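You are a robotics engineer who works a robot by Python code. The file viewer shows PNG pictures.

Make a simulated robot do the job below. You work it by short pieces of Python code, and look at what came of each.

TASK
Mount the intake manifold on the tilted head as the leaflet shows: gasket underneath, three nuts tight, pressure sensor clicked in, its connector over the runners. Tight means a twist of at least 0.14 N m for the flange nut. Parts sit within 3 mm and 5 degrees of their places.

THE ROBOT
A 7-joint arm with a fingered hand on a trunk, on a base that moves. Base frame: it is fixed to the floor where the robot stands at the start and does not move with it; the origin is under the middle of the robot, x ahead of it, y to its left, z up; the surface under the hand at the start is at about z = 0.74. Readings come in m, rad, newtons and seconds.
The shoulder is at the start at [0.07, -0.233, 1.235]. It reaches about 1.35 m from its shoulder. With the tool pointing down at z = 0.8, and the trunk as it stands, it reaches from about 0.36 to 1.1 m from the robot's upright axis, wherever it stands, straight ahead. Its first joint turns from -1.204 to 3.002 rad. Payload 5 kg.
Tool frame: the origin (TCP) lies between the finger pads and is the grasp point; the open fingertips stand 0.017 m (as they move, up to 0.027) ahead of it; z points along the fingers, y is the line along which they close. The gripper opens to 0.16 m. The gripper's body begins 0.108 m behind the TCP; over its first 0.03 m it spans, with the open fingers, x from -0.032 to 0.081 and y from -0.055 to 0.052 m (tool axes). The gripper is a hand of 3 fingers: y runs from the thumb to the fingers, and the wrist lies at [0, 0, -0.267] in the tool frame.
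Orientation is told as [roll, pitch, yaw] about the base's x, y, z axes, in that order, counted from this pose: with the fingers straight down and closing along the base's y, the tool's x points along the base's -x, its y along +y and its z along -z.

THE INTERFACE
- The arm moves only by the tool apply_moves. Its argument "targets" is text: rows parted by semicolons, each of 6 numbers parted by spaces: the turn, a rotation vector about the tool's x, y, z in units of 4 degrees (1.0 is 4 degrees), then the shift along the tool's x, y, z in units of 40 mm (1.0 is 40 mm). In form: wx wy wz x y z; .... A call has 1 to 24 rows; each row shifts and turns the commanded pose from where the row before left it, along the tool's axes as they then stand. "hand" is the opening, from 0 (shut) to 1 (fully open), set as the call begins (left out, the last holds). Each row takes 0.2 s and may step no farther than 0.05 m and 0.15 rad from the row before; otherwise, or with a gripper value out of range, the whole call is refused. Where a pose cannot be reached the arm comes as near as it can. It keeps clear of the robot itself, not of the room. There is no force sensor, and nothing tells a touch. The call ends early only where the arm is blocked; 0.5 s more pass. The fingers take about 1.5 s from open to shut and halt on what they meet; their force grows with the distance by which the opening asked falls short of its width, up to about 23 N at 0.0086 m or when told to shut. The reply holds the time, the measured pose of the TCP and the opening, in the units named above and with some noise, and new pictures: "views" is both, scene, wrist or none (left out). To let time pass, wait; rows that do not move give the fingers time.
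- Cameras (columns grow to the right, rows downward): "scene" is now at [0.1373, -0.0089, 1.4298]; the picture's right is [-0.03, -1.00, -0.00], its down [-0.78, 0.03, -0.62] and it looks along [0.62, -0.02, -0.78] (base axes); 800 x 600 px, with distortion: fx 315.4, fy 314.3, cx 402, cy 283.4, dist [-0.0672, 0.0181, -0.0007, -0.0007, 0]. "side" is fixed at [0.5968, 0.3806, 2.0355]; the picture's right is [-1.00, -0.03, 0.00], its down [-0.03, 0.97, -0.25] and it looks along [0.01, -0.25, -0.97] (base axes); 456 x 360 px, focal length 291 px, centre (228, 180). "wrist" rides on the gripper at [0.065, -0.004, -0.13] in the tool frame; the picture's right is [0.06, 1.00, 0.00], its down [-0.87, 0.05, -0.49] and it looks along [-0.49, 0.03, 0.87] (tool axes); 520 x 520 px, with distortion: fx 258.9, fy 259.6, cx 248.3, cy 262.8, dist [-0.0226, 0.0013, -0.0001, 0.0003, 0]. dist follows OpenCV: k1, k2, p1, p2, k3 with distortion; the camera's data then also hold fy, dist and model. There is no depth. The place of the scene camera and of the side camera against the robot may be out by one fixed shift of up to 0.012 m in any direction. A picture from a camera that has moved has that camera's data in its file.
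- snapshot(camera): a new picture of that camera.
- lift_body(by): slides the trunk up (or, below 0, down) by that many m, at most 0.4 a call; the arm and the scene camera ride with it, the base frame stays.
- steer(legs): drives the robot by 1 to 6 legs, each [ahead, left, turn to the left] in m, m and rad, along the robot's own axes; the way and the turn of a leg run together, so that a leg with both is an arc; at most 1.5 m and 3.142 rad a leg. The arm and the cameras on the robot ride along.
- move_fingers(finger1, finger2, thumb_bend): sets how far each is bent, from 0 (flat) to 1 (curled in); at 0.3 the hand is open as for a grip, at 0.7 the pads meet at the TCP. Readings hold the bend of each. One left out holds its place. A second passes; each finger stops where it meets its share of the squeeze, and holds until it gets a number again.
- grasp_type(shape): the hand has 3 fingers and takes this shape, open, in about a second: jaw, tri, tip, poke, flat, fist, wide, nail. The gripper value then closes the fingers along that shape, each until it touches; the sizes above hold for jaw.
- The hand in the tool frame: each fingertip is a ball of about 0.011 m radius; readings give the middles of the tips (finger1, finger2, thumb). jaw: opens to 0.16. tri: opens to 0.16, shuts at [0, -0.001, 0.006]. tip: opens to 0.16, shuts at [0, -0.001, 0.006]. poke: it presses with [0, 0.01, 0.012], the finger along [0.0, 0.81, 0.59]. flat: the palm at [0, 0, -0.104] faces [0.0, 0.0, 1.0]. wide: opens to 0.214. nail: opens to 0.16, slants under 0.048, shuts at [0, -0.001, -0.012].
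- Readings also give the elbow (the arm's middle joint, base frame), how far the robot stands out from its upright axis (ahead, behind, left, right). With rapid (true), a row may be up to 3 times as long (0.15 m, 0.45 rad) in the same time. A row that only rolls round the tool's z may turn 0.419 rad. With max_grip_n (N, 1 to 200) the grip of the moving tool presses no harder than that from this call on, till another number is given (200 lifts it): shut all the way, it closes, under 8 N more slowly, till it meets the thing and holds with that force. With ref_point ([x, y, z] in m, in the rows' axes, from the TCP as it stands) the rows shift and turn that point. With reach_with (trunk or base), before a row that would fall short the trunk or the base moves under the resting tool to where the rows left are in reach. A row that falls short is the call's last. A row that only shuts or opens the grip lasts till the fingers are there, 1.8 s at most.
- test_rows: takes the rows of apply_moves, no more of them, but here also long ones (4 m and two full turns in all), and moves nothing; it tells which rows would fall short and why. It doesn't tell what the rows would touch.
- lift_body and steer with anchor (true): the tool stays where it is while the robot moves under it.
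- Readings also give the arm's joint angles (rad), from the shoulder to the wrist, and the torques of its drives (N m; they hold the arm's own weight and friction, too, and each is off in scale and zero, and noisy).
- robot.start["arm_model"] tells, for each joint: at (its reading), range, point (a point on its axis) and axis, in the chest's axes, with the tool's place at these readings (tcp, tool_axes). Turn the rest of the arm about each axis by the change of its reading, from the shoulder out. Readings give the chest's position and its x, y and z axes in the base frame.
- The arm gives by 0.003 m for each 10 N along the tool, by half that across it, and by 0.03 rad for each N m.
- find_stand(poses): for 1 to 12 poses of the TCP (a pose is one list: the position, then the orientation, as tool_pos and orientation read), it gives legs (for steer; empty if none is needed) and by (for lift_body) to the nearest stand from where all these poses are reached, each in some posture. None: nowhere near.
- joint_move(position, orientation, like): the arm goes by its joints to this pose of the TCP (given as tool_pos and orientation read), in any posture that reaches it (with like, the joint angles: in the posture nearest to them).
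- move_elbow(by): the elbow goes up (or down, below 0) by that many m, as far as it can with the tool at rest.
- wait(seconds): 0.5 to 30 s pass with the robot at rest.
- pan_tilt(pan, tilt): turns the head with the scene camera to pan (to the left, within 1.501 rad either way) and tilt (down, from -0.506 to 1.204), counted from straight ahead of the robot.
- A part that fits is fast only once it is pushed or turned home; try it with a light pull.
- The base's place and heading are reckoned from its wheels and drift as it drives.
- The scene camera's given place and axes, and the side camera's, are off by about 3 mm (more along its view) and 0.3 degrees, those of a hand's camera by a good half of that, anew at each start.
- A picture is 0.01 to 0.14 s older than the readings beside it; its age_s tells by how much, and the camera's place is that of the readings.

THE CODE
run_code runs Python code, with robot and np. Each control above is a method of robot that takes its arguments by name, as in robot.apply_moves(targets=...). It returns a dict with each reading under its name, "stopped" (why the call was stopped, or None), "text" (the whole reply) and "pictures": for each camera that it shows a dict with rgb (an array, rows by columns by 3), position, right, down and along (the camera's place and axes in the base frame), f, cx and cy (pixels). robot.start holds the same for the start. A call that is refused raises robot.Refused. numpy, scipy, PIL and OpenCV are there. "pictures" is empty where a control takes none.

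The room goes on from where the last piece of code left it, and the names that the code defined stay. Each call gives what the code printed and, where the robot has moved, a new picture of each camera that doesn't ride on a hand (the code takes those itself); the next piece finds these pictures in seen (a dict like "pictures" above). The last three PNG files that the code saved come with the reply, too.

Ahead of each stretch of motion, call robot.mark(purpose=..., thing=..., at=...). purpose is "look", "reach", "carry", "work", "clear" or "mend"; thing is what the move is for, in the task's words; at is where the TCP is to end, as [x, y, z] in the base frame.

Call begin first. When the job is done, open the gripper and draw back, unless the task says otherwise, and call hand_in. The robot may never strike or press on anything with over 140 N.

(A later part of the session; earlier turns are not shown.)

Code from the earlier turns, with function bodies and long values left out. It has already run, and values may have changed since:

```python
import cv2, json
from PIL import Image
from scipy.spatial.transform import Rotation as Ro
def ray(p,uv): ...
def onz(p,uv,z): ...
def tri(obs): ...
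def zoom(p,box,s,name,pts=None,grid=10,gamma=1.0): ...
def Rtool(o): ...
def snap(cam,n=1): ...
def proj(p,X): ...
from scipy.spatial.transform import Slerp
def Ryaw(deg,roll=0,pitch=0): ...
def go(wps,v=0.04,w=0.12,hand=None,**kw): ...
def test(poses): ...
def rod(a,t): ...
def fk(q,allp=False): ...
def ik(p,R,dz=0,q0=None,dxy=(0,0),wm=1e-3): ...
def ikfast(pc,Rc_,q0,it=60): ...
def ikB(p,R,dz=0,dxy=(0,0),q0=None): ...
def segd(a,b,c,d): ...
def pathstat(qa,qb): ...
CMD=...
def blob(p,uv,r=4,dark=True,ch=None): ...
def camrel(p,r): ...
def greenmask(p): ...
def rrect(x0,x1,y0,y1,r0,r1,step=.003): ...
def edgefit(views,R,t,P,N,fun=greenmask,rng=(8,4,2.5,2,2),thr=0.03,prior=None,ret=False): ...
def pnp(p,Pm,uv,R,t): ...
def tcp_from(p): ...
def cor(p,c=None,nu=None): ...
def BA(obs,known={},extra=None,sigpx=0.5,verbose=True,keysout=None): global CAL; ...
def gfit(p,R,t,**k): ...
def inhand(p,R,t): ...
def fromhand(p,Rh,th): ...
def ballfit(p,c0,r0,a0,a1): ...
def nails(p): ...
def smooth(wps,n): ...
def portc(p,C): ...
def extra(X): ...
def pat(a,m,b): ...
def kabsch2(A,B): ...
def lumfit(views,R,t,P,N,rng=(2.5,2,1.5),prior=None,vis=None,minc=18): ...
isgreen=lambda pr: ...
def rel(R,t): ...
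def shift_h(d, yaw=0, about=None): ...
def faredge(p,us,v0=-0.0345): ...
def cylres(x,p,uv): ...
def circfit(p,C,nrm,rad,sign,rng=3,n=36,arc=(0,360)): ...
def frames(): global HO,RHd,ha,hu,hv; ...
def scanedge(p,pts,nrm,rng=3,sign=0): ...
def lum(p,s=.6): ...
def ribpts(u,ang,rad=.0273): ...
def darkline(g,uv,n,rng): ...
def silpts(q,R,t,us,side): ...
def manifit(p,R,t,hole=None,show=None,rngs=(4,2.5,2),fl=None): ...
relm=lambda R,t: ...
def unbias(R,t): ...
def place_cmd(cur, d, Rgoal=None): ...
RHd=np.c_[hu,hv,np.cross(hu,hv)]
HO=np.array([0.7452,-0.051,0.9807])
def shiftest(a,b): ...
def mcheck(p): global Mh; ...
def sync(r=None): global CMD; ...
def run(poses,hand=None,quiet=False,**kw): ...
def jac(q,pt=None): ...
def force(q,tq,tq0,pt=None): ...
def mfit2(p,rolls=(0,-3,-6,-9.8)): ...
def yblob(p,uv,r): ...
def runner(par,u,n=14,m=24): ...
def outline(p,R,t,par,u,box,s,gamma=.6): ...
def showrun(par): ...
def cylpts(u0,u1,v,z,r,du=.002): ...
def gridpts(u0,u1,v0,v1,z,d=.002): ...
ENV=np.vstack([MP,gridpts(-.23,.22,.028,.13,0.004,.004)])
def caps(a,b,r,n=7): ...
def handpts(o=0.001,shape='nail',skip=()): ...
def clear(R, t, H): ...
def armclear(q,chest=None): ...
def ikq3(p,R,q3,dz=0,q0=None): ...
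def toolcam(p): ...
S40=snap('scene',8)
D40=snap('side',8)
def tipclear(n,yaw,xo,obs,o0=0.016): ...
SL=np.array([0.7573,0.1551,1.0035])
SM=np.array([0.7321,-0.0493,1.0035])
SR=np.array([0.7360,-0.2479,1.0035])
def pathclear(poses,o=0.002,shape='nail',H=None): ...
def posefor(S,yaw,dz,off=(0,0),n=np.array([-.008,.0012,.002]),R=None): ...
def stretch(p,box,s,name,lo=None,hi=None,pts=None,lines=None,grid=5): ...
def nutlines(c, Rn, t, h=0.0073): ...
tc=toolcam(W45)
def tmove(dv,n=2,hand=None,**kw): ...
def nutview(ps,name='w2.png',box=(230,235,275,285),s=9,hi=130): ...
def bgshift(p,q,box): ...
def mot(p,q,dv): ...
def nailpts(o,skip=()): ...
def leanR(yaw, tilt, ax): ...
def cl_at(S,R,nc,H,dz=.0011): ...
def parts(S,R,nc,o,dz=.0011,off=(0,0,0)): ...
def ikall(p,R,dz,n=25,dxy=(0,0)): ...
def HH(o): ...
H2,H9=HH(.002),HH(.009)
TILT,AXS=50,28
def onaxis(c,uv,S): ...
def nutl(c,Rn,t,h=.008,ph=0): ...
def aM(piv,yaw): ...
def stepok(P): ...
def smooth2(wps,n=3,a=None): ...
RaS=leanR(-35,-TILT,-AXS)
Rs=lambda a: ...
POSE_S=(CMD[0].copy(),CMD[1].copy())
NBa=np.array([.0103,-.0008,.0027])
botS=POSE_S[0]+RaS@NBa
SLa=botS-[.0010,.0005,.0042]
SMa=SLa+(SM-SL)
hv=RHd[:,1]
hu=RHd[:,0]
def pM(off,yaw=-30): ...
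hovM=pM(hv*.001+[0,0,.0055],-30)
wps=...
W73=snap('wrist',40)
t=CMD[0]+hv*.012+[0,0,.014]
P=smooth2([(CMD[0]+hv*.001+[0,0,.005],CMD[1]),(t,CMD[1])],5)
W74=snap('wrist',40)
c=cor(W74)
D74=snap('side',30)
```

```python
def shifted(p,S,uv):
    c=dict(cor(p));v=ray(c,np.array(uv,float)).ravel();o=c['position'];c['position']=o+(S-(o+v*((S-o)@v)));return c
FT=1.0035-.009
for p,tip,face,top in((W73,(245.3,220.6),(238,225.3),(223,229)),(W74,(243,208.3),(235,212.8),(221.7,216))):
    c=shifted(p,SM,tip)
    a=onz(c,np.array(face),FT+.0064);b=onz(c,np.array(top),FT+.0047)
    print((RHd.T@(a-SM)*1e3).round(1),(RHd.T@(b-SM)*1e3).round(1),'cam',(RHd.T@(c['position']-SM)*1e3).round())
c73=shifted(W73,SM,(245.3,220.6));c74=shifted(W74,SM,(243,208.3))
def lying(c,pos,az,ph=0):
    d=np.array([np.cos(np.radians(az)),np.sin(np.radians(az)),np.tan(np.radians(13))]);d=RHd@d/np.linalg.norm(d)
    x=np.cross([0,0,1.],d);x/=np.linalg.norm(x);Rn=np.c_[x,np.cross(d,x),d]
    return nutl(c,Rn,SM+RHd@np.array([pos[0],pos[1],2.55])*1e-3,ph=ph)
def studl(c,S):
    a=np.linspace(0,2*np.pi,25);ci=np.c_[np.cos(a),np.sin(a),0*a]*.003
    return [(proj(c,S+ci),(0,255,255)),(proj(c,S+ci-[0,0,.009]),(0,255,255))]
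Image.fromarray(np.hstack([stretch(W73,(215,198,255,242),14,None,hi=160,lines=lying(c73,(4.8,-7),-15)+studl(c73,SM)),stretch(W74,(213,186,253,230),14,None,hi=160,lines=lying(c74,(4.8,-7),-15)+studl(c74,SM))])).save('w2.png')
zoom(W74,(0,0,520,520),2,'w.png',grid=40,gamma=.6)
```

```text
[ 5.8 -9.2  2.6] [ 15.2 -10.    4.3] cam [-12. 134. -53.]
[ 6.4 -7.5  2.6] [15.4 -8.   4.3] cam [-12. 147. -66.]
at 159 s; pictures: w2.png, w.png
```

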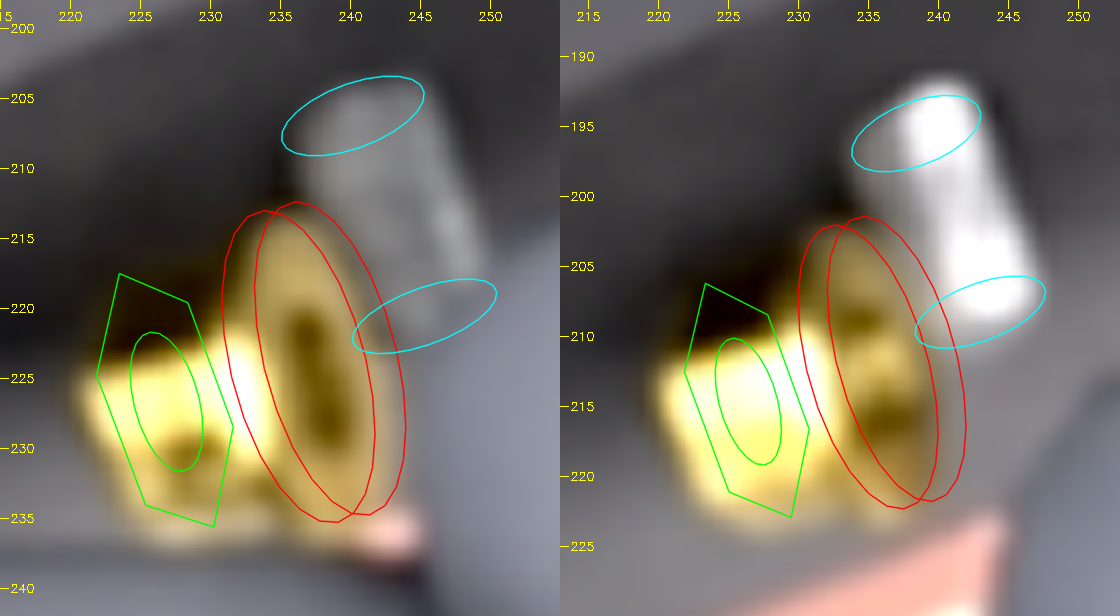

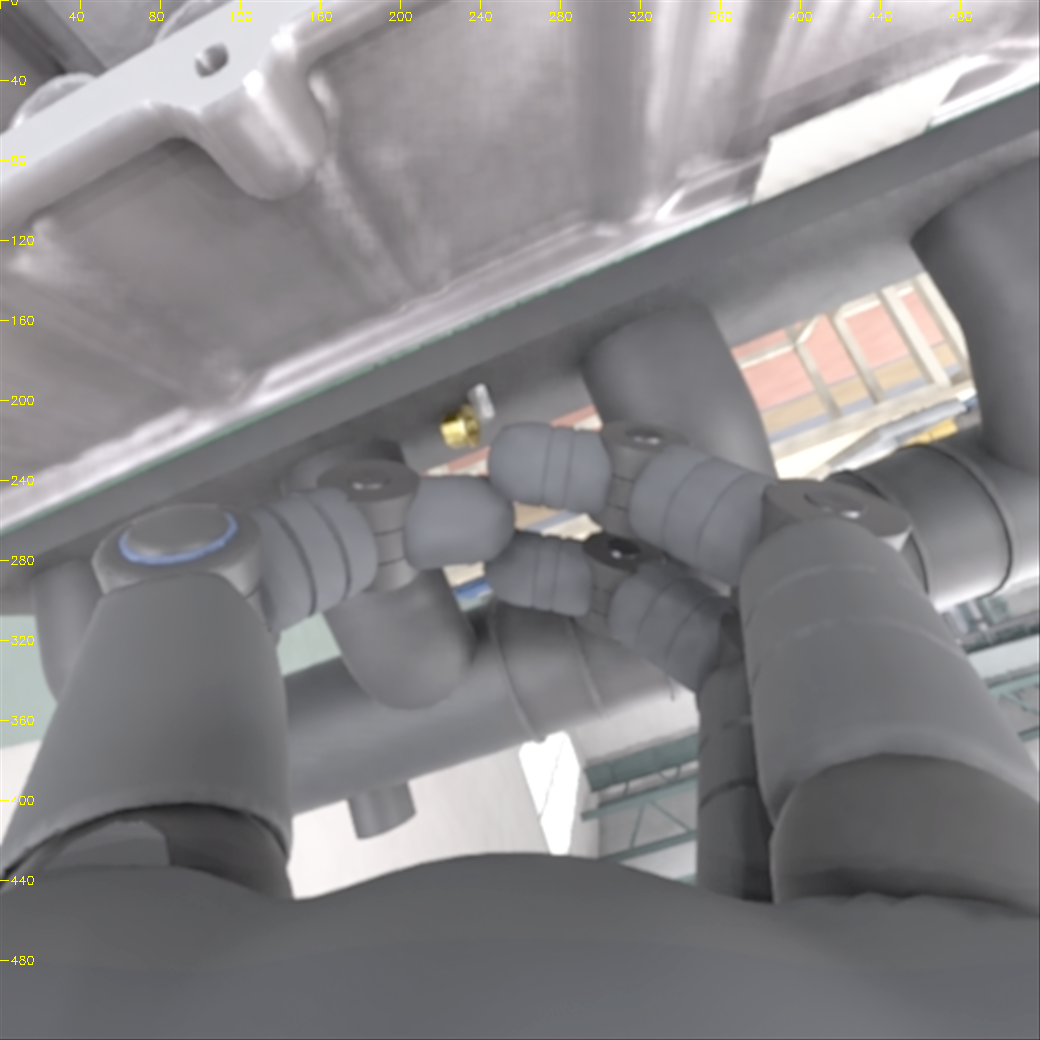

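```python
# environment with the middle stud, and without the head's face beyond the flange's front margin
E=ENV[~((ENV[:,1]>0.040)&(ENV[:,2]>-0.002))]
sl_=np.array([[u,v,(v-.040)*.25] for u in np.arange(-.1,.1,.003) for v in np.arange(.04,.128,.003)])
st_=np.array([[.003*np.cos(a),.013+.003*np.sin(a),-z] for a in np.arange(0,6.28,.5) for z in np.arange(.014,.0231,.001)])
from scipy.spatial import cKDTree
T2=cKDTree(np.vstack([E,sl_,st_]))
def clr2(R,t,H):
    d,_=T2.query((H[:,:3]@R.T+t-HO)@RHd);d=d-H[:,3];i=d.argmin();return d[i],i
def hp(u,v,h): return HO+RHd@np.array([u,v,-(14.2+h)])*1e-3
H10=HH(.009)
for (u,v,az) in((10,5,-5),(11,12,-12),(12.5,17,-25),(14,22,-35),(10,17,-5),(10,21,-5)):
    out=[]
    for xo in(-.0075,.0075):
        best=(-1,)
        for dyaw in(-15,0,15):
          for lx in range(15,60,5):
            for ly in(-10,0,10):
                yaw=83.55-az+dyaw
                R=Ryaw(yaw)@Ro.from_euler('xy',[-lx,ly],degrees=True).as_matrix()
                if R[0,2]<0: R=Ryaw(yaw)@Ro.from_euler('xy',[lx,ly],degrees=True).as_matrix()
                t=hp(u,v,5.7)-R@np.array([xo,.001,-.0005])
                d=min(clr2(R,t,H10)[0],clr2(R,t,H2)[0])
                if d>best[0]:best=(d,yaw,lx,ly,(H10[clr2(R,t,H10)[1],:3]*1e3).round().tolist())
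        out.append((xo,round(best[0]*1e3,1))+best[1:])
    print(u,v,az,out)
```

```text
10 5 -5 [(-0.0075, np.float64(-7.5), 73.55, 40, 0, [0.0, -58.0, -48.0]), (0.0075, np.float64(-7.3), 103.55, 35, 10, [0.0, -61.0, -53.0])]
11 12 -12 [(-0.0075, np.float64(-4.2), 80.55, 40, 0, [-15.0, 15.0, -12.0]), (0.0075, np.float64(-3.0), 110.55, 35, 10, [15.0, 21.0, -14.0])]
12.5 17 -25 [(-0.0075, np.float64(-1.5), 93.55, 40, 10, [-15.0, 15.0, -12.0]), (0.0075, np.float64(0.2), 123.55, 25, 10, [0.0, -10.0, -0.0])]
14 22 -35 [(-0.0075, np.float64(0.6), 103.55, 35, 10, [-10.0, 10.0, -0.0]), (0.0075, np.float64(2.1), 133.55, 20, 10, [6.0, -10.0, -0.0])]
10 17 -5 [(-0.0075, np.float64(-0.4), 103.55, 35, 10, [0.0, -61.0, -53.0]), (0.0075, np.float64(-0.9), 103.55, 35, 10, [15.0, 15.0, -12.0])]
10 21 -5 [(-0.0075, np.float64(0.1), 103.55, 35, 10, [-10.0, 10.0, -0.0]), (0.0075, np.float64(0.5), 103.55, 30, 10, [0.0, -10.0, -0.0])]
at 159 s; pictures: none, as the robot has not moved
```

```python
Hs=np.vstack([H10,H2]);Hs=Hs[Hs[:,2]>-.125]
def bestpinch(u,v,az,h=5.7,yaws=None,mx=55,my=35):
    res=[]
    for xo in(-.0075,.0075):
      for flip in(0,180):
        best=(-1,)
        for lx in range(-mx+5,mx,10):
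            for ly in range(-my+5,my,10):
                yaw=83.55-az+flip
                R=Ryaw(yaw)@Ro.from_euler('xy',[lx,ly],degrees=True).as_matrix()
                t=hp(u,v,h)-R@np.array([xo,.001,-.0005])
                d,i=clr2(R,t,Hs)
                if d>best[0]:best=(d,xo,round((yaw+180)%360-180),lx,ly,(Hs[i,:3]*1e3).round().astype(int).tolist())
        res.append(best)
    res.sort(key=lambda a:-a[0]);return [(round(float(b[0])*1e3,1),)+b[1:] for b in res[:2]]
for u,v in((10,17),(10,21),(14,21),(6,22),(0,23)):
    for az in(-90,-60,-30,0,30,60):
        print(u,v,az,bestpinch(u,v,az))
```

```text
10 17 -90 [(-0.2, -0.0075, -6, 0, -30, [-15, 10, 0]), (-2.2, 0.0075, 174, -10, 30, [0, -16, -12])]
10 17 -60 [(-0.3, 0.0075, 144, 20, 20, [6, -7, 0]), (-0.4, -0.0075, -36, -20, -10, [0, -10, 0])]
10 17 -30 [(-0.0, 0.0075, 114, 30, 10, [15, 15, -12]), (-1.2, -0.0075, 114, 30, 20, [15, 12, -12])]
10 17 0 [(-1.1, 0.0075, -96, -40, -20, [15, 12, -12]), (-1.1, 0.0075, 84, 40, 0, [15, 12, -12])]
10 17 30 [(-3.1, 0.0075, -126, -40, -10, [-15, 38, -20]), (-3.7, 0.0075, 54, 40, -20, [0, -40, -20])]
10 17 60 [(-2.9, -0.0075, 24, 30, -30, [-15, 38, -20]), (-4.7, 0.0075, -156, -40, 0, [0, -16, -12])]
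10 21 -90 [(0.5, -0.0075, -6, 0, -30, [-15, 10, 0]), (-1.4, 0.0075, 174, -10, 30, [0, -16, -12])]
10 21 -60 [(1.7, 0.0075, 144, 20, 20, [6, -10, 0]), (1.5, 0.0075, -36, -20, -20, [0, -22, -14])]
10 21 -30 [(0.8, 0.0075, 114, 30, 10, [0, -10, 0]), (0.6, -0.0075, -66, -30, -10, [-6, -7, 0])]
10 21 0 [(0.2, -0.0075, -96, -40, -10, [0, -7, 0]), (-0.3, 0.0075, -96, -50, -30, [0, -40, -20])]
10 21 30 [(-0.2, 0.0075, -126, -40, -10, [-15, 38, -20]), (-1.7, 0.0075, 54, 40, -20, [0, -40, -20])]
10 21 60 [(-0.5, -0.0075, 24, 30, -30, [-15, 38, -20]), (-1.4, 0.0075, -156, -30, 30, [0, -13, -12])]
14 21 -90 [(1.0, -0.0075, -6, 0, -30, [0, -7, 0]), (-1.4, 0.0075, 174, -10, 30, [0, -16, -12])]
14 21 -60 [(2.3, 0.0075, 144, 20, 20, [6, -10, 0]), (1.5, 0.0075, -36, -20, -20, [0, -22, -14])]
14 21 -30 [(0.7, 0.0075, -66, -30, -30, [15, 15, -12]), (0.7, 0.0075, 114, 30, 10, [0, -10, 0])]
14 21 0 [(0.2, -0.0075, -96, -40, -10, [0, -7, 0]), (0.0, 0.0075, -96, -40, -20, [15, 12, -12])]
14 21 30 [(-1.6, 0.0075, -126, -40, 20, [-15, 38, -20]), (-2.4, 0.0075, 54, 40, -10, [-15, 21, -14])]
14 21 60 [(-0.5, -0.0075, 24, 30, -30, [-15, 38, -20]), (-2.1, 0.0075, -156, -40, 0, [0, -40, -20])]
6 22 -90 [(0.0, -0.0075, -6, 0, -20, [-15, 10, 0]), (-0.1, 0.0075, 174, -10, 20, [15, 38, -20])]
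6 22 -60 [(1.5, 0.0075, -36, -20, -20, [0, -16, -12]), (1.4, 0.0075, 144, 20, 20, [0, -40, -20])]
6 22 -30 [(0.9, -0.0075, 114, 30, 10, [-6, -7, 0]), (0.5, 0.0075, 114, 30, 10, [6, -7, 0])]
6 22 0 [(0.4, -0.0075, -96, -40, 10, [-6, -7, 0]), (0.4, 0.0075, -96, -40, -10, [6, -7, 0])]
6 22 30 [(0.8, 0.0075, 54, 30, -10, [0, -47, -31]), (-0.1, 0.0075, -126, -40, 0, [20, 7, 0])]
6 22 60 [(0.0, 0.0075, -156, -30, 20, [6, -10, 0]), (0.0, -0.0075, 24, 30, -30, [15, 38, -20])]
0 23 -90 [(1.5, -0.0075, -6, 0, -30, [0, -7, 0]), (1.5, 0.0075, 174, 0, 30, [0, -7, 0])]
0 23 -60 [(1.3, 0.0075, 144, 20, 30, [0, -40, -20]), (0.3, -0.0075, -36, -30, -30, [-6, -7, 0])]
0 23 -30 [(1.2, -0.0075, 114, 30, 20, [-10, 7, 0]), (0.6, -0.0075, -66, -40, 0, [-6, -7, 0])]
0 23 0 [(1.0, 0.0075, 84, 40, 0, [-10, 7, 0]), (1.0, -0.0075, 84, 40, 0, [-20, 7, 0])]
0 23 30 [(1.2, 0.0075, 54, 30, -20, [10, 7, 0]), (0.7, 0.0075, -126, -40, -10, [10, 7, 0])]
0 23 60 [(1.3, -0.0075, 24, 20, -30, [0, -40, -20]), (0.3, 0.0075, -156, -30, 30, [6, -7, 0])]
at 159 s; pictures: none, as the robot has not moved
```

```python
def track(pa,pb,box,nf=200):
    g=lambda p:cv2.cvtColor(p['rgb'],cv2.COLOR_RGB2GRAY)
    m=np.zeros((520,520),np.uint8);m[box[1]:box[3],box[0]:box[2]]=255
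    p0=cv2.goodFeaturesToTrack(g(pa),nf,.002,8,mask=m,blockSize=9)
    p1,st,_=cv2.calcOpticalFlowPyrLK(g(pa),g(pb),p0,None,winSize=(25,25),maxLevel=3)
    return p0[st[:,0]==1,0],p1[st[:,0]==1,0]
a,b=track(W73,W74,(0,0,520,200))
out=[]
for u,v in zip(a,b):
    Xp,res=tri([(c73,u.astype(float)),(c74,v.astype(float))])
    if np.abs(res).max()<.5: out.append(np.r_[(RHd.T@(Xp-HO))*1e3,u])
out=np.array(out);out=out[np.argsort(out[:,1])];print(out.round(0)[:,:])
zoom(S40,(300,240,500,345),6,'s.png',grid=20)
zoom(D40,(160,170,230,230),14,'d.png',grid=10)
```

```text
[[ -144.   -72.    -3.   420.   167.]
 [ -133.   -31.   -31.   452.   178.]
 [ -153.   -13.   -17.   490.   131.]
 [ -139.    -1.   -16.   478.   125.]
 [  -41.    12.   -15.   311.   180.]
 [   52.    36.     5.   126.   198.]
 [ -128.    37.    -6.   498.    58.]
 [ -134.    37.    -7.   515.    52.]
 [  -68.    39.     1.   357.    98.]
 [  -69.    41.    -8.   368.   110.]
 [  -63.    41.    -9.   358.   117.]
 [  -61.    41.     1.   343.   101.]
 [ -130.    41.    -5.   510.    43.]
 [  -76.    44.    -9.   389.   101.]
 [ -131.    44.    -4.   517.    33.]
 [  -77.    45.    -6.   387.    91.]
 [  -88.    48.    -1.   413.    66.]
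 [  -80.    51.    -7.   401.    78.]
 [  -13.    51.    -3.   240.   138.]
 [  -73.    52.    -6.   385.    82.]
 [  -40.    54.    -7.   304.   116.]
 [   12.    56.    24.   166.   106.]
 [  -66.    58.    -8.   374.    81.]
 [   12.    65.    19.   159.   101.]
 [   -8.    65.   -11.   225.   140.]
 [   13.    68.    19.   152.    95.]
 [   69.    70.   110.    13.     4.]
 [    4.    85.    21.   147.    38.]
 [   34.    89.    21.    59.    70.]
 [   30.    93.    17.    59.    62.]
 [   38.    96.    24.    29.    47.]
 [   24.    98.     7.    68.    61.]
 [   17.    98.    11.    87.    40.]
 [   12.    99.     4.   104.    48.]
 [   17.   102.    13.    73.    22.]
 [   13.   102.    15.    85.     9.]
 [   12.   103.     2.    95.    35.]
 [   38.   408.  -398.   244.    42.]
 [  178.  1515. -1771.   233.    46.]]
at 159 s; pictures: s.png, d.png
```

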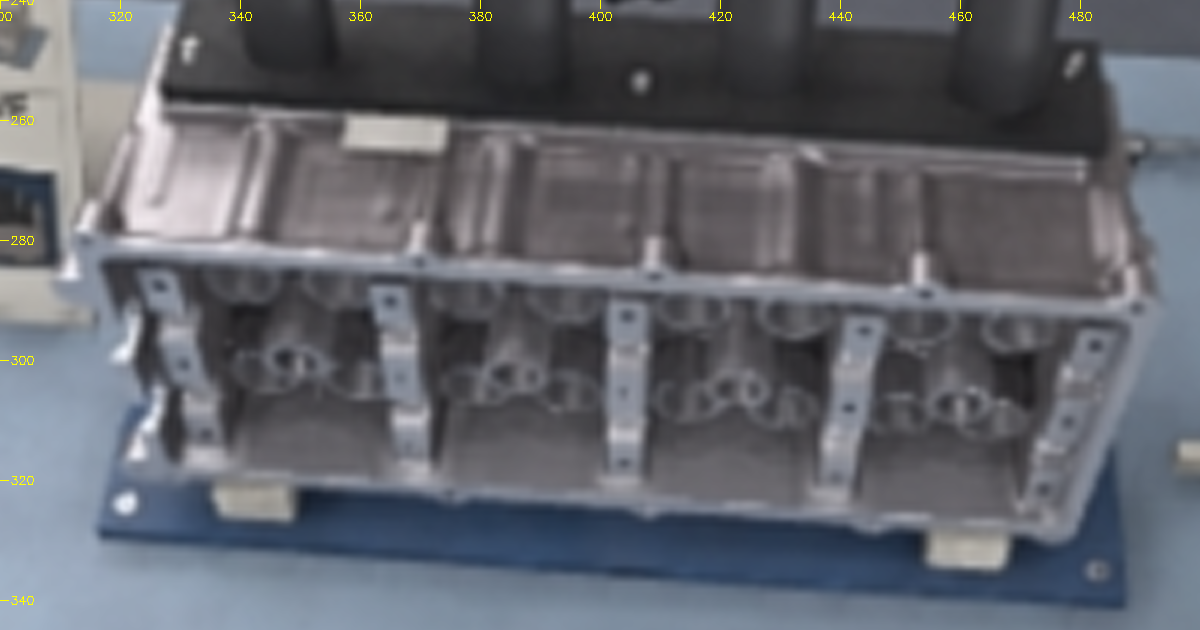

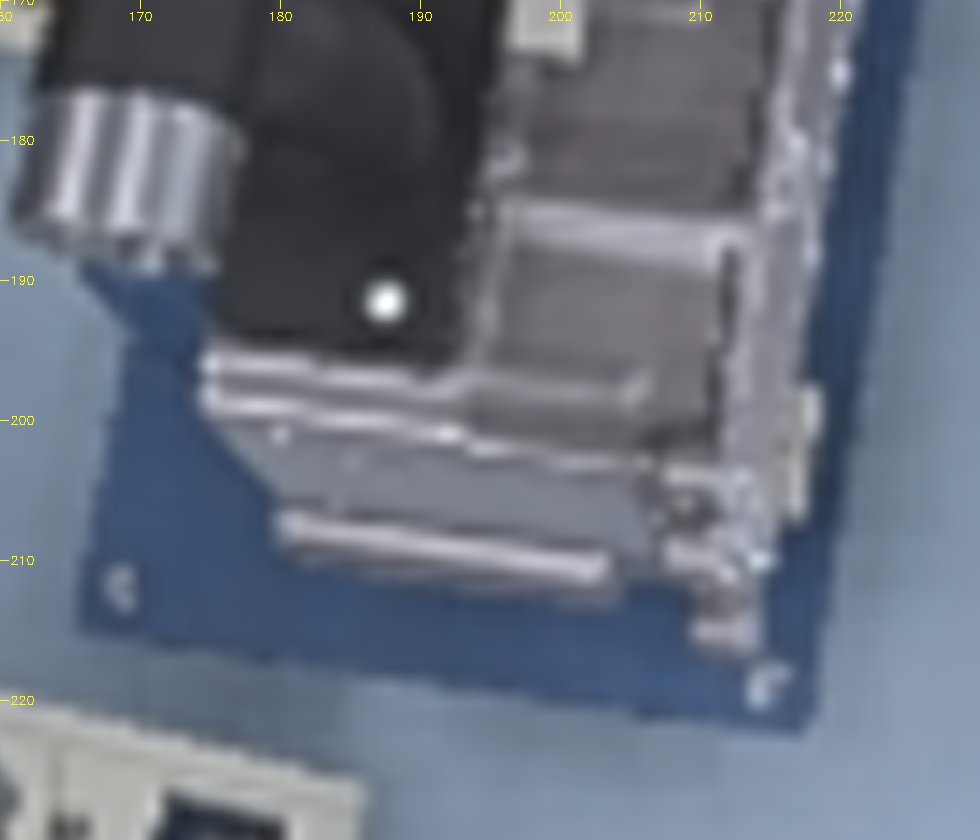

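```python
def RX(yaw,lx,ly=0): return Ryaw(yaw)@Ro.from_euler('xy',[lx,ly],degrees=True).as_matrix()
Rp=RX(83.55,20);print(Rp.round(2))
stage=hp(10,62,45)
p0,R0=CMD[0].copy(),CMD[1].copy()
sl=Slerp([0,1],Ro.from_matrix([R0,Rp]));Rs=lambda a:sl(a).as_matrix()
wps=[(p0+hv*.025+[0,0,.012],Rs(.08)),(hp(5,72,45),Rs(.5)),(stage,Rp)]
P=smooth2(wps,12);print(len(P),pathclear(P,H=H2));test(P);
```

```text
[[-0.11 -0.93  0.34]
 [-0.99  0.11 -0.04]
 [ 0.   -0.34 -0.94]]
18 [21, 31, 42, 47, 49, 50, 49, 48, 46, 43, 41, 39, 38, 37, 36, 33, 31, 31]
every row is in reach
fingertips at the last pose, as now bent (base frame): [[0.672, -0.069, 1.046], [0.676, -0.039, 1.046], [0.686, -0.056, 1.053]]
at 159 s; pictures: scene, side
```

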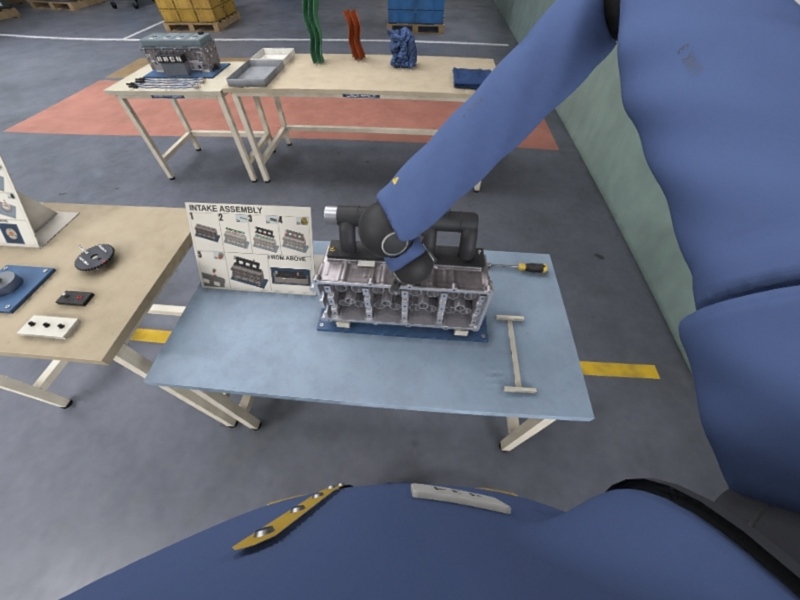

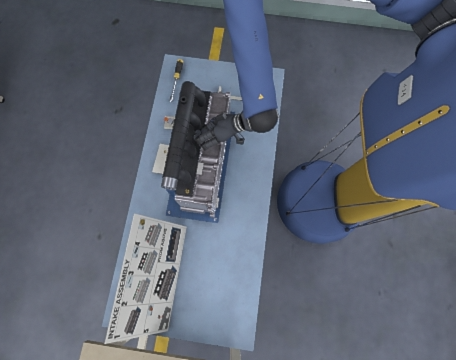

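```python
stage=hp(10,108,62)
wps=[(p0+hv*.03+[0,0,.014],Rs(.08)),(hp(5,90,52),Rs(.5)),(stage,Rp)]
P=smooth2(wps,12)
robot.mark(purpose='mend',thing='flange nut',at=stage.round(4).tolist())
r=run(P)
r=robot.move_fingers(thumb_bend=0.0);LAST=r;print(r['text'])
W75=snap('wrist',16);S75=snap('scene',8);D75=snap('side',8)
zoom(W75,(0,0,520,520),2,'w.png',grid=40,gamma=.6,pts=proj(tc,np.array(r['fingertips'])))
zoom(S75,(340,130,480,300),6,'s.png',grid=20,gamma=.6)
```

```text
t 163.1 pos [0.6372, -0.0498, 1.053] ori [-20.17  -0.29  83.59] w 0.0001 stopped None
  err mm [ 0.4 -1.  -3.9] deg [ 0.27 -0.2   0.04] q [1.977, 0.321, -2.155, 2.25, -1.119, -0.295, 0.384]
  tips [[0.0152, 0.0059, -0.0117], [-0.0144, 0.0058, -0.012], [0.0002, -0.0086, -0.0142]] tq [45.07, 1.2, 14.09, -0.47, -0.26, -0.24, 0.09]
clock: 164.4
tool_pos: [0.6371, -0.0498, 1.053]
orientation: [-0.354, -0.002, 1.458]
width: 0.0181
shape: fingers
bend: [0.77, 0.76, 0.59]
fingertips: [[0.0151, 0.0046, -0.0129], [-0.0149, 0.0051, -0.0139], [0.0, -0.024, -0.0049]]
joint angles: [1.977, 0.319, -2.155, 2.251, -1.121, -0.297, 0.386]
joint torques: [44.33, 0.81, 14.64, -0.49, -0.32, -0.45, 0.07]
elbow: [0.5773, -0.3787, 1.6356]
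trunk travel left (down, up): [-0.826, 0.114]
robot x, y, heading: [0.0009, 0.0009, 0.001]
stands out: [0.701, 0.28, 0.28, 0.478]
chest position: [0.0069, -0.0042, 1.4367]
chest axes: [[1.0, 0.0, -0.0044], [0.0, 1.0, 0.0026], [0.0044, -0.0026, 1.0]]
head pan, tilt: [-0.033, 0.899]
at 164 s; pictures: scene, side, w.png, s.png
```

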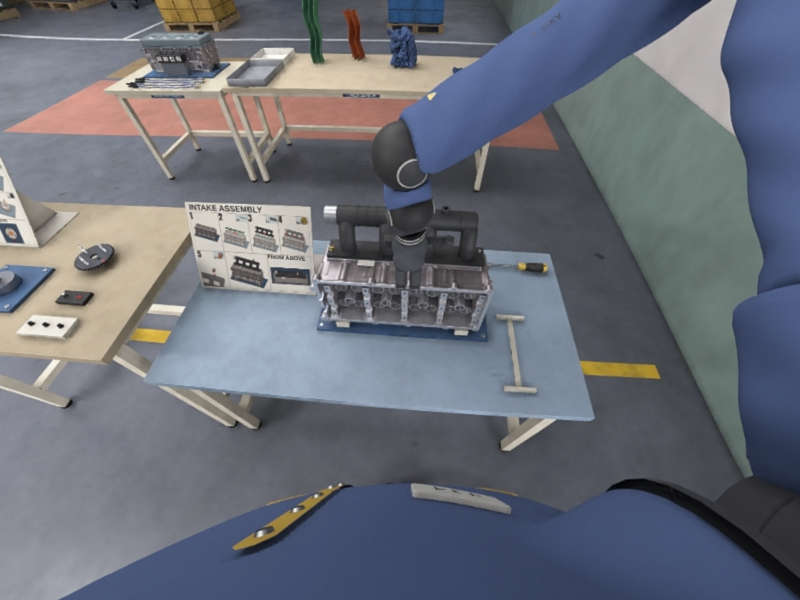

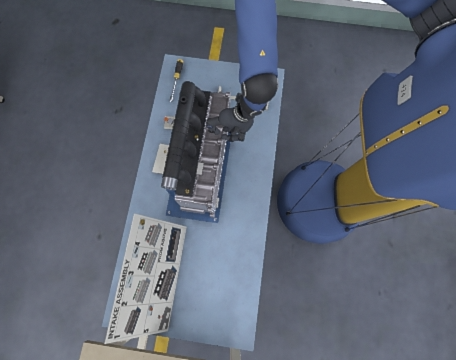

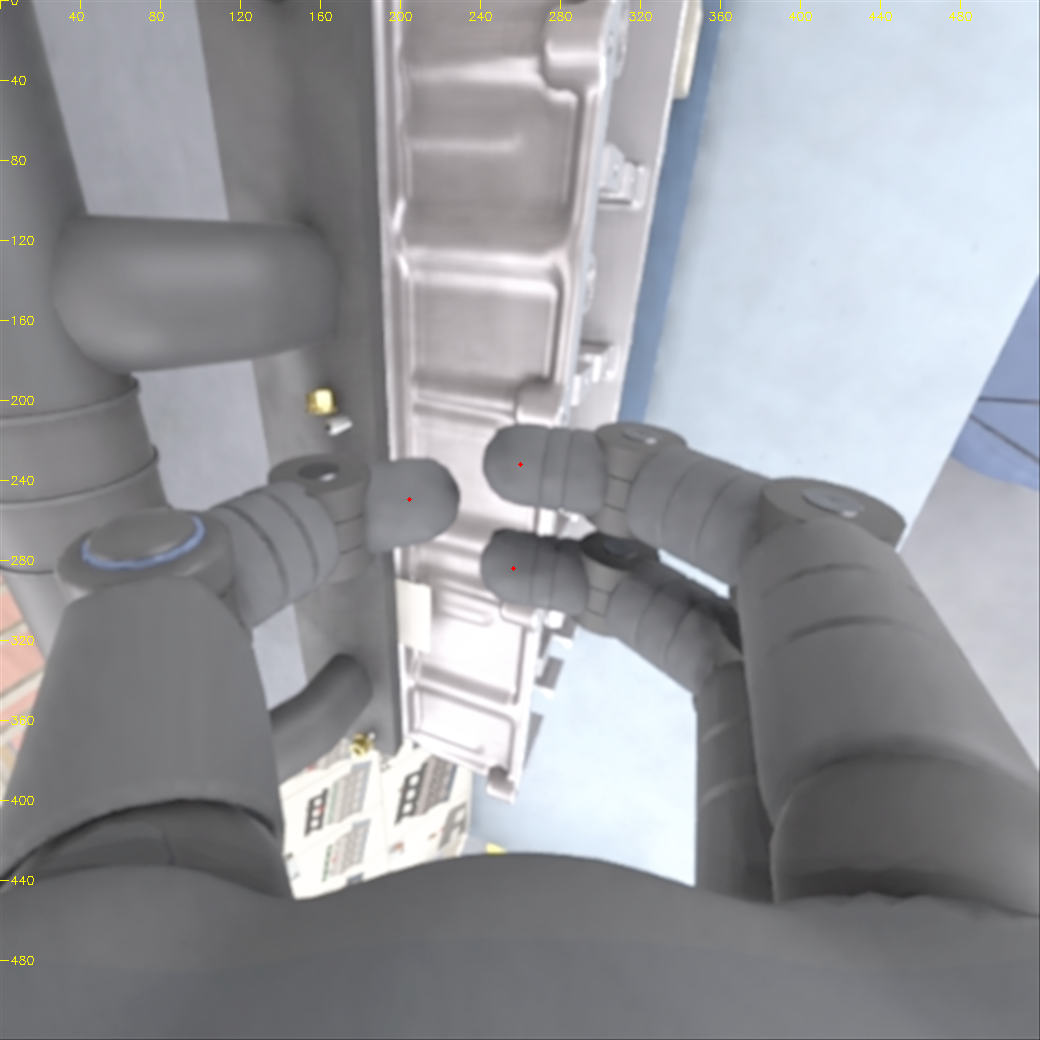

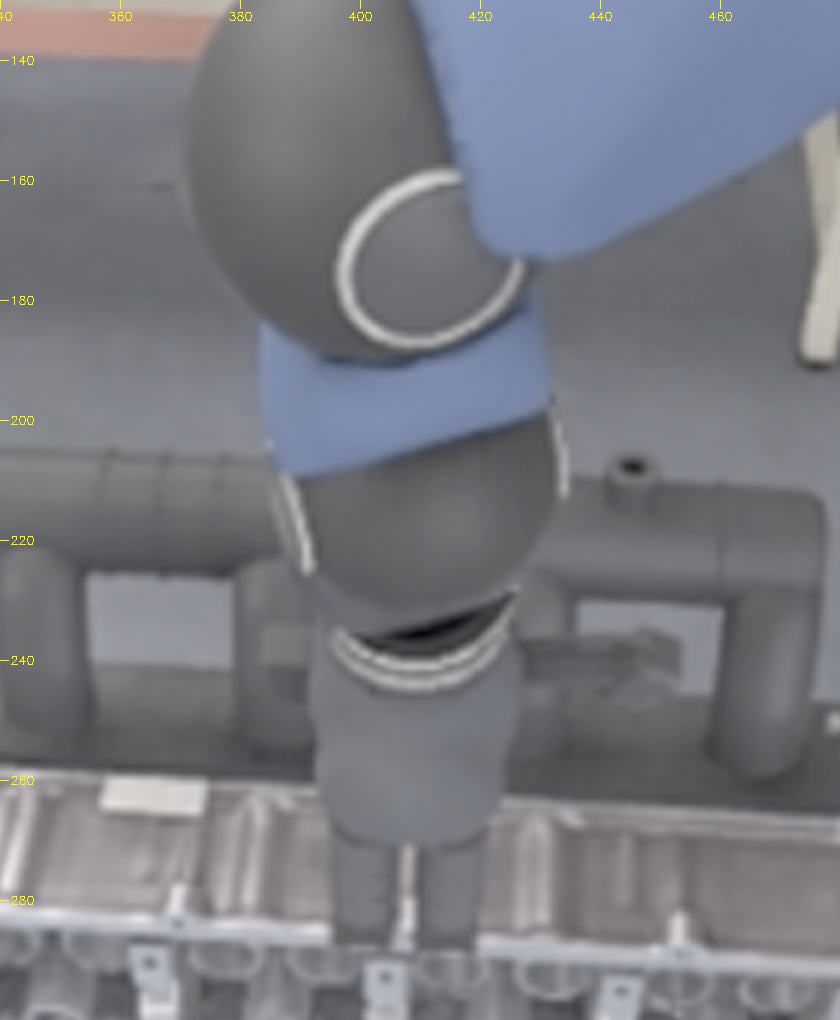

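```python
try:
    r=robot.move_fingers(thumb_bend=0.0,max_grip_n=200)
except Exception as e:
    print('refused',e)
    run([tuple(CMD)],max_grip_n=200)
    r=robot.move_fingers(thumb_bend=0.0)
LAST=r;print(r['clock'],r['bend'],r['fingertips'],r['shape'])
W76=snap('wrist',16);D76=snap('side',8)
zoom(W76,(0,0,520,520),2,'w.png',grid=40,gamma=.6,pts=proj(tc,np.array(r['fingertips'])))
```

```text
refused name at least one of finger1, finger2, thumb_bend, and nothing else
t 165.1 pos [0.6371, -0.0498, 1.053] ori [-20.28  -0.11  83.54] w 0.0646 stopped None
  err mm [ 0.3 -1.  -3.9] deg [ 0.08 -0.29 -0.01] q [1.977, 0.319, -2.155, 2.251, -1.121, -0.297, 0.386]
  tips [[0.0151, 0.0046, -0.0129], [-0.0149, 0.0051, -0.0139], [-0.0006, -0.0718, 0.0027]] tq [44.68, 0.81, 14.16, -0.54, -0.38, -0.5, 0.08]
166.0 [0.77, 0.76, 0.0] [[0.0151, 0.0046, -0.0129], [-0.0149, 0.0051, -0.0139], [0.0004, -0.1141, -0.0087]] fingers
at 166 s; pictures: scene, side, w.png
```

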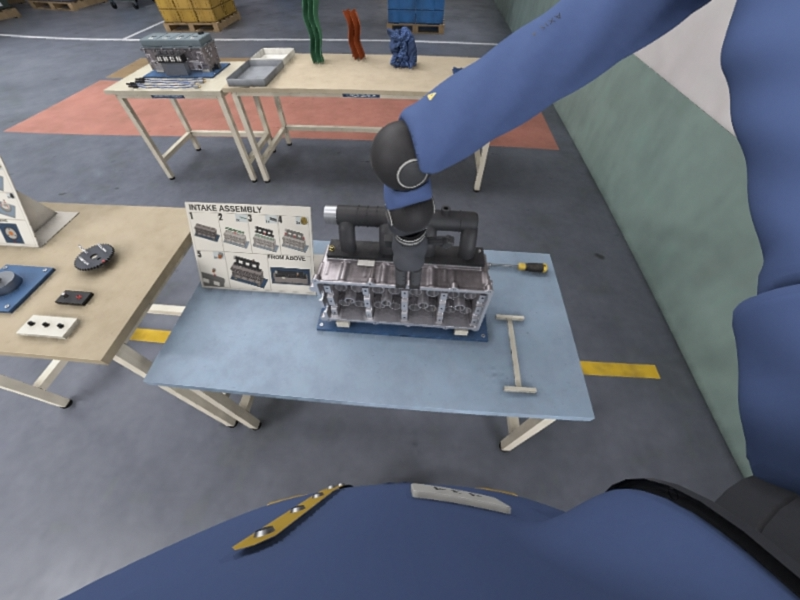

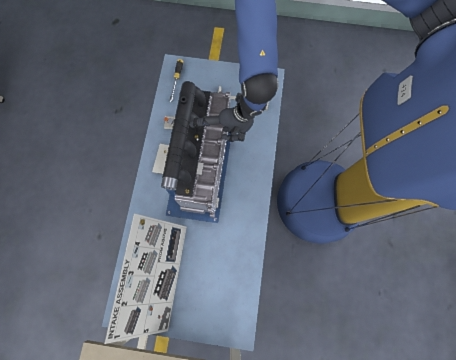

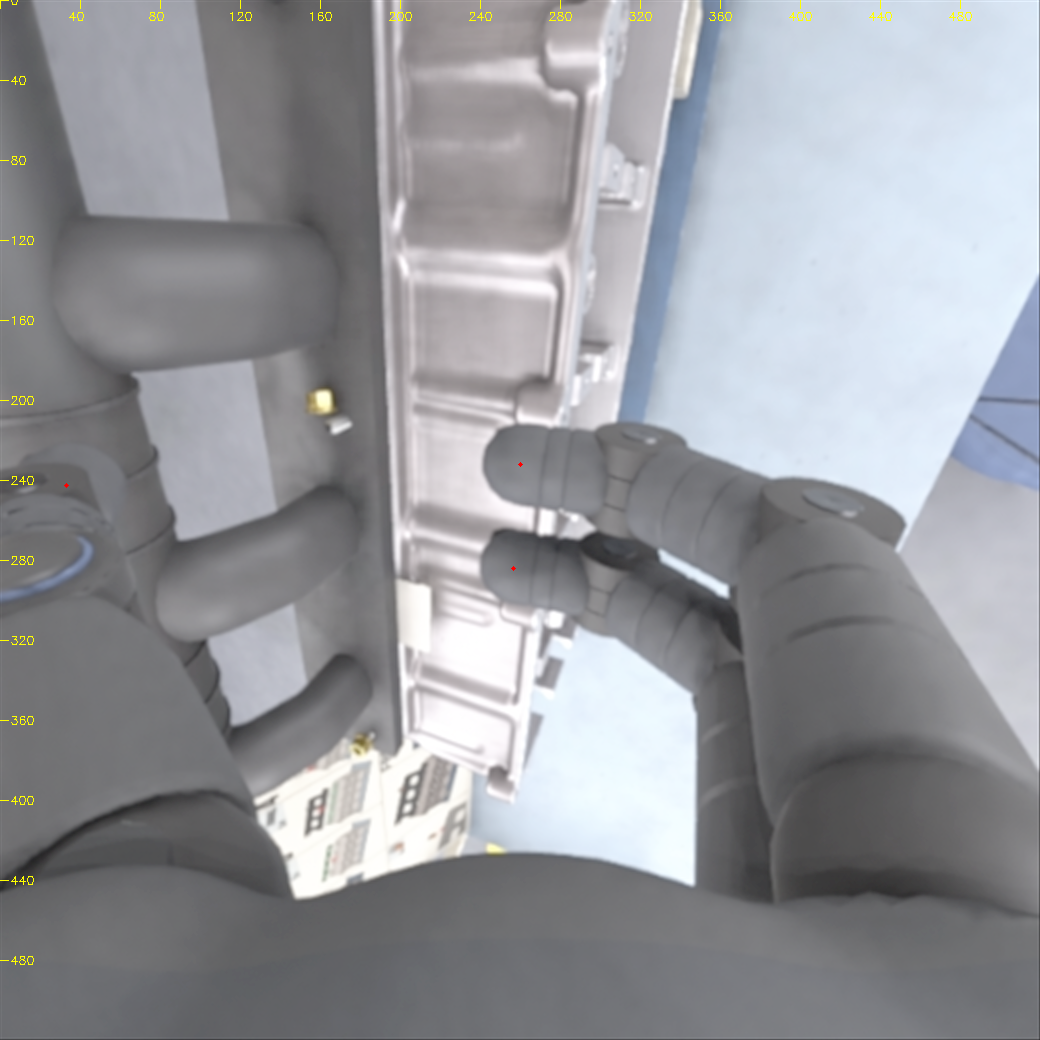

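```python
stretch(W76,(140,185,185,225),20,'w2.png',hi=200)
TB=np.array([0,-.1141,-.0087])
HT=np.vstack([handpts(-.008,'nail',skip=(2,)),caps(TB,TB+(np.array([0,-.038,-.112])-TB)*.45,.0122,12),caps(TB+(np.array([0,-.038,-.112])-TB)*.45,np.array([0,-.038,-.112]),.016,12)])
OFFC=np.array([0.,.0015,.003])  # commanded minus true
def tp_(u,v,h,lx): 
    R=RX(83.55,lx);return (hp(u,v,h)+OFFC-R@TB,R)
wps=[tp_(10,22,85,8),tp_(10,20,50,-8),tp_(10,2,33,-12),tp_(10,-14,28,-12)]
P=smooth2(wps,10);print(len(P),[round(float(clr2(R,p-OFFC,HT)[0])*1e3) for p,R in P]);test(P)
for a in((10,-17,25,-12),(10,-17,18,-14),(10,-16,13,-16),(10,0,16,-16),(10,8,20,-16)):
    p,R=tp_(*a);d,i=clr2(R,p-OFFC,HT);print(a,round(d*1e3,1),(HT[i,:3]*1e3).round())
```

```text
10 [12, 16, 22, 23, 23, 22, 19, 11, 10, 8]
every row is in reach
fingertips at the last pose, as now bent (base frame): [[0.642, -0.064, 1.052], [0.646, -0.034, 1.052], [0.759, -0.062, 1.024]]
(10, -17, 25, -12) 4.9 [  0. -80. -55.]
(10, -17, 18, -14) 4.1 [  0. -80. -55.]
(10, -16, 13, -16) 0.8 [   0. -114.   -9.]
(10, 0, 16, -16) 3.0 [   0. -114.   -9.]
(10, 8, 20, -16) 1.7 [   0. -114.   -9.]
at 166 s; pictures: scene, side, w2.png
```

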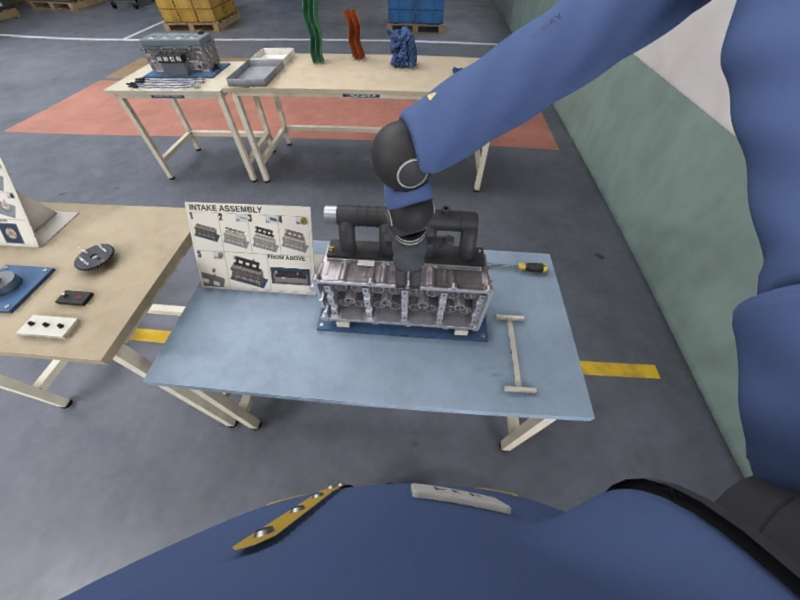

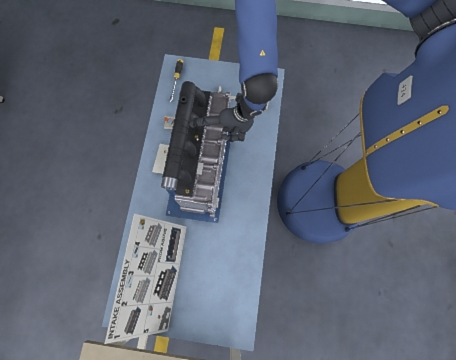

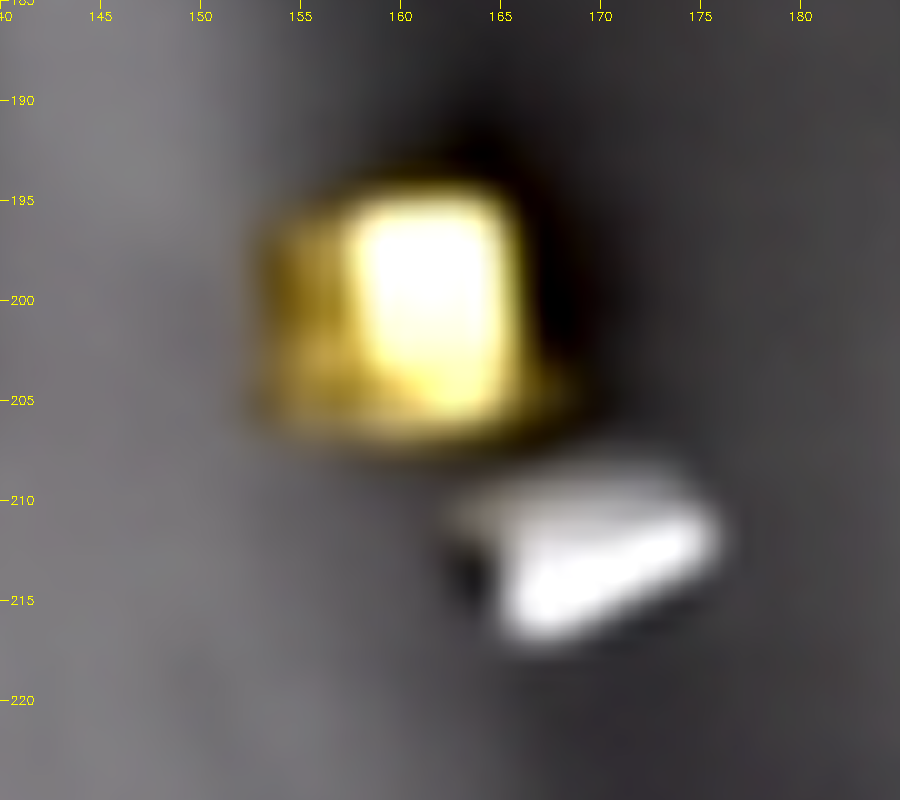

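```python
wps=[tp_(10,22,85,8),tp_(10,20,50,-7),tp_(10,4,35,-10),tp_(10,-10,30,-10)]
P=smooth2(wps,10)
robot.mark(purpose='mend',thing='flange nut',at=P[-1][0].round(4).tolist())
r=run(P)
W77=snap('wrist',24);c=cor(W77)
zoom(W77,(0,150,200,350),5,'w.png',grid=20,gamma=.6,pts=np.vstack([proj(tc,[TB]),proj(c,[SM,SM-[0,0,.009]])]))
```

```text
t 168.5 pos [0.6401, -0.049, 1.0367] ori [ 9.8  -0.06 83.65] w 0.1047 stopped None
  err mm [-0.8 -1.2 -2.4] deg [ 0.03 -0.21  0.1 ] q [1.909, 0.391, -2.126, 1.951, -1.065, 0.307, 0.051]
  tips [[0.0151, 0.0046, -0.0129], [-0.0149, 0.0051, -0.0139], [0.0004, -0.1141, -0.0087]] tq [48.33, -0.1, 16.67, -0.99, 0.1, 0.52, 0.1]
at 168 s; pictures: scene, side, w.png
```

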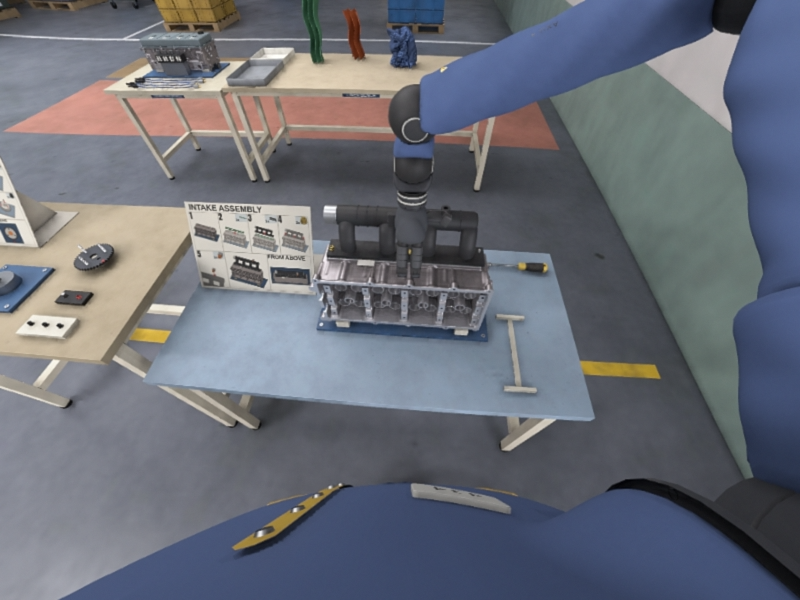

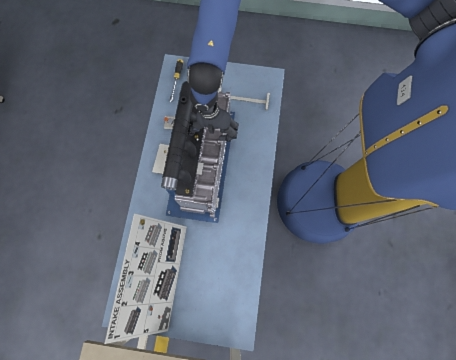

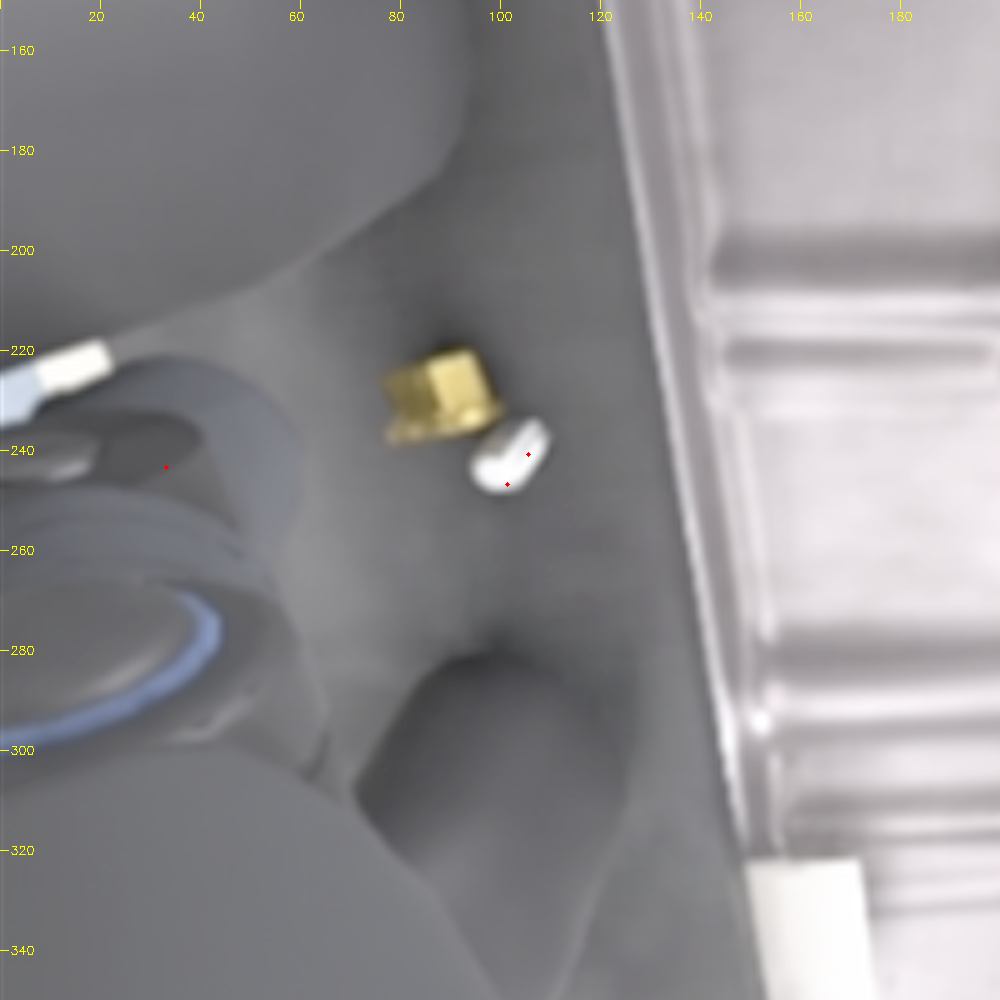

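```python
def uvh(P):
    a=RHd.T@(np.array(P)-HO)*1e3;return np.array([a[0],a[1],-a[2]-14.2]).round(1)
def anchored(p,S,uv):
    c=dict(cor(p));d=S-onz(c,np.array(uv,float),S[2]);c['position']=c['position']+d;tp,Rt=tcp_from(p);return c,tp+d,Rt
c77,tp,Rt=anchored(W77,SM,(99.4,244.0))
print('ball',uvh(tp+Rt@TB),'reported',uvh(np.array(LAST['tool_pos'])+Rtool(LAST['orientation'])@TB),'pic',uvh(tcp_from(W77)[0]+Rt@TB))
def lying2(c,u,v,az,ph=0):
    d=np.array([np.cos(np.radians(az)),np.sin(np.radians(az)),np.tan(np.radians(13.5))]);d=RHd@d/np.linalg.norm(d)
    x=np.cross([0,0,1.],d);x/=np.linalg.norm(x);Rn=np.c_[x,np.cross(d,x),d]
    return nutl(c,Rn,hp(u,v,6.75),ph=ph)
print(uvh(onz(c77,np.array([89,234.5]),FT+.0066)),uvh(onz(c77,np.array([86,224.5]),FT+.005)))
Image.fromarray(np.hstack([stretch(W77,(70,212,115,255),13,None,lines=lying2(c77,6,5,-5)+studl(c77,SM)),stretch(W74,(210,186,255,229),13,None,hi=160,lines=lying2(c74,6,5,-5)+studl(c74,SM))])).save('w2.png')
```

```text
ball [ 10.8 -11.   29.8] reported [ 9.6 -9.3 31. ] pic [ 12.7 -11.8  29.8]
[5.3 7.5 6.2] [11.3  6.6  4.6]
at 168 s; pictures: w2.png
```

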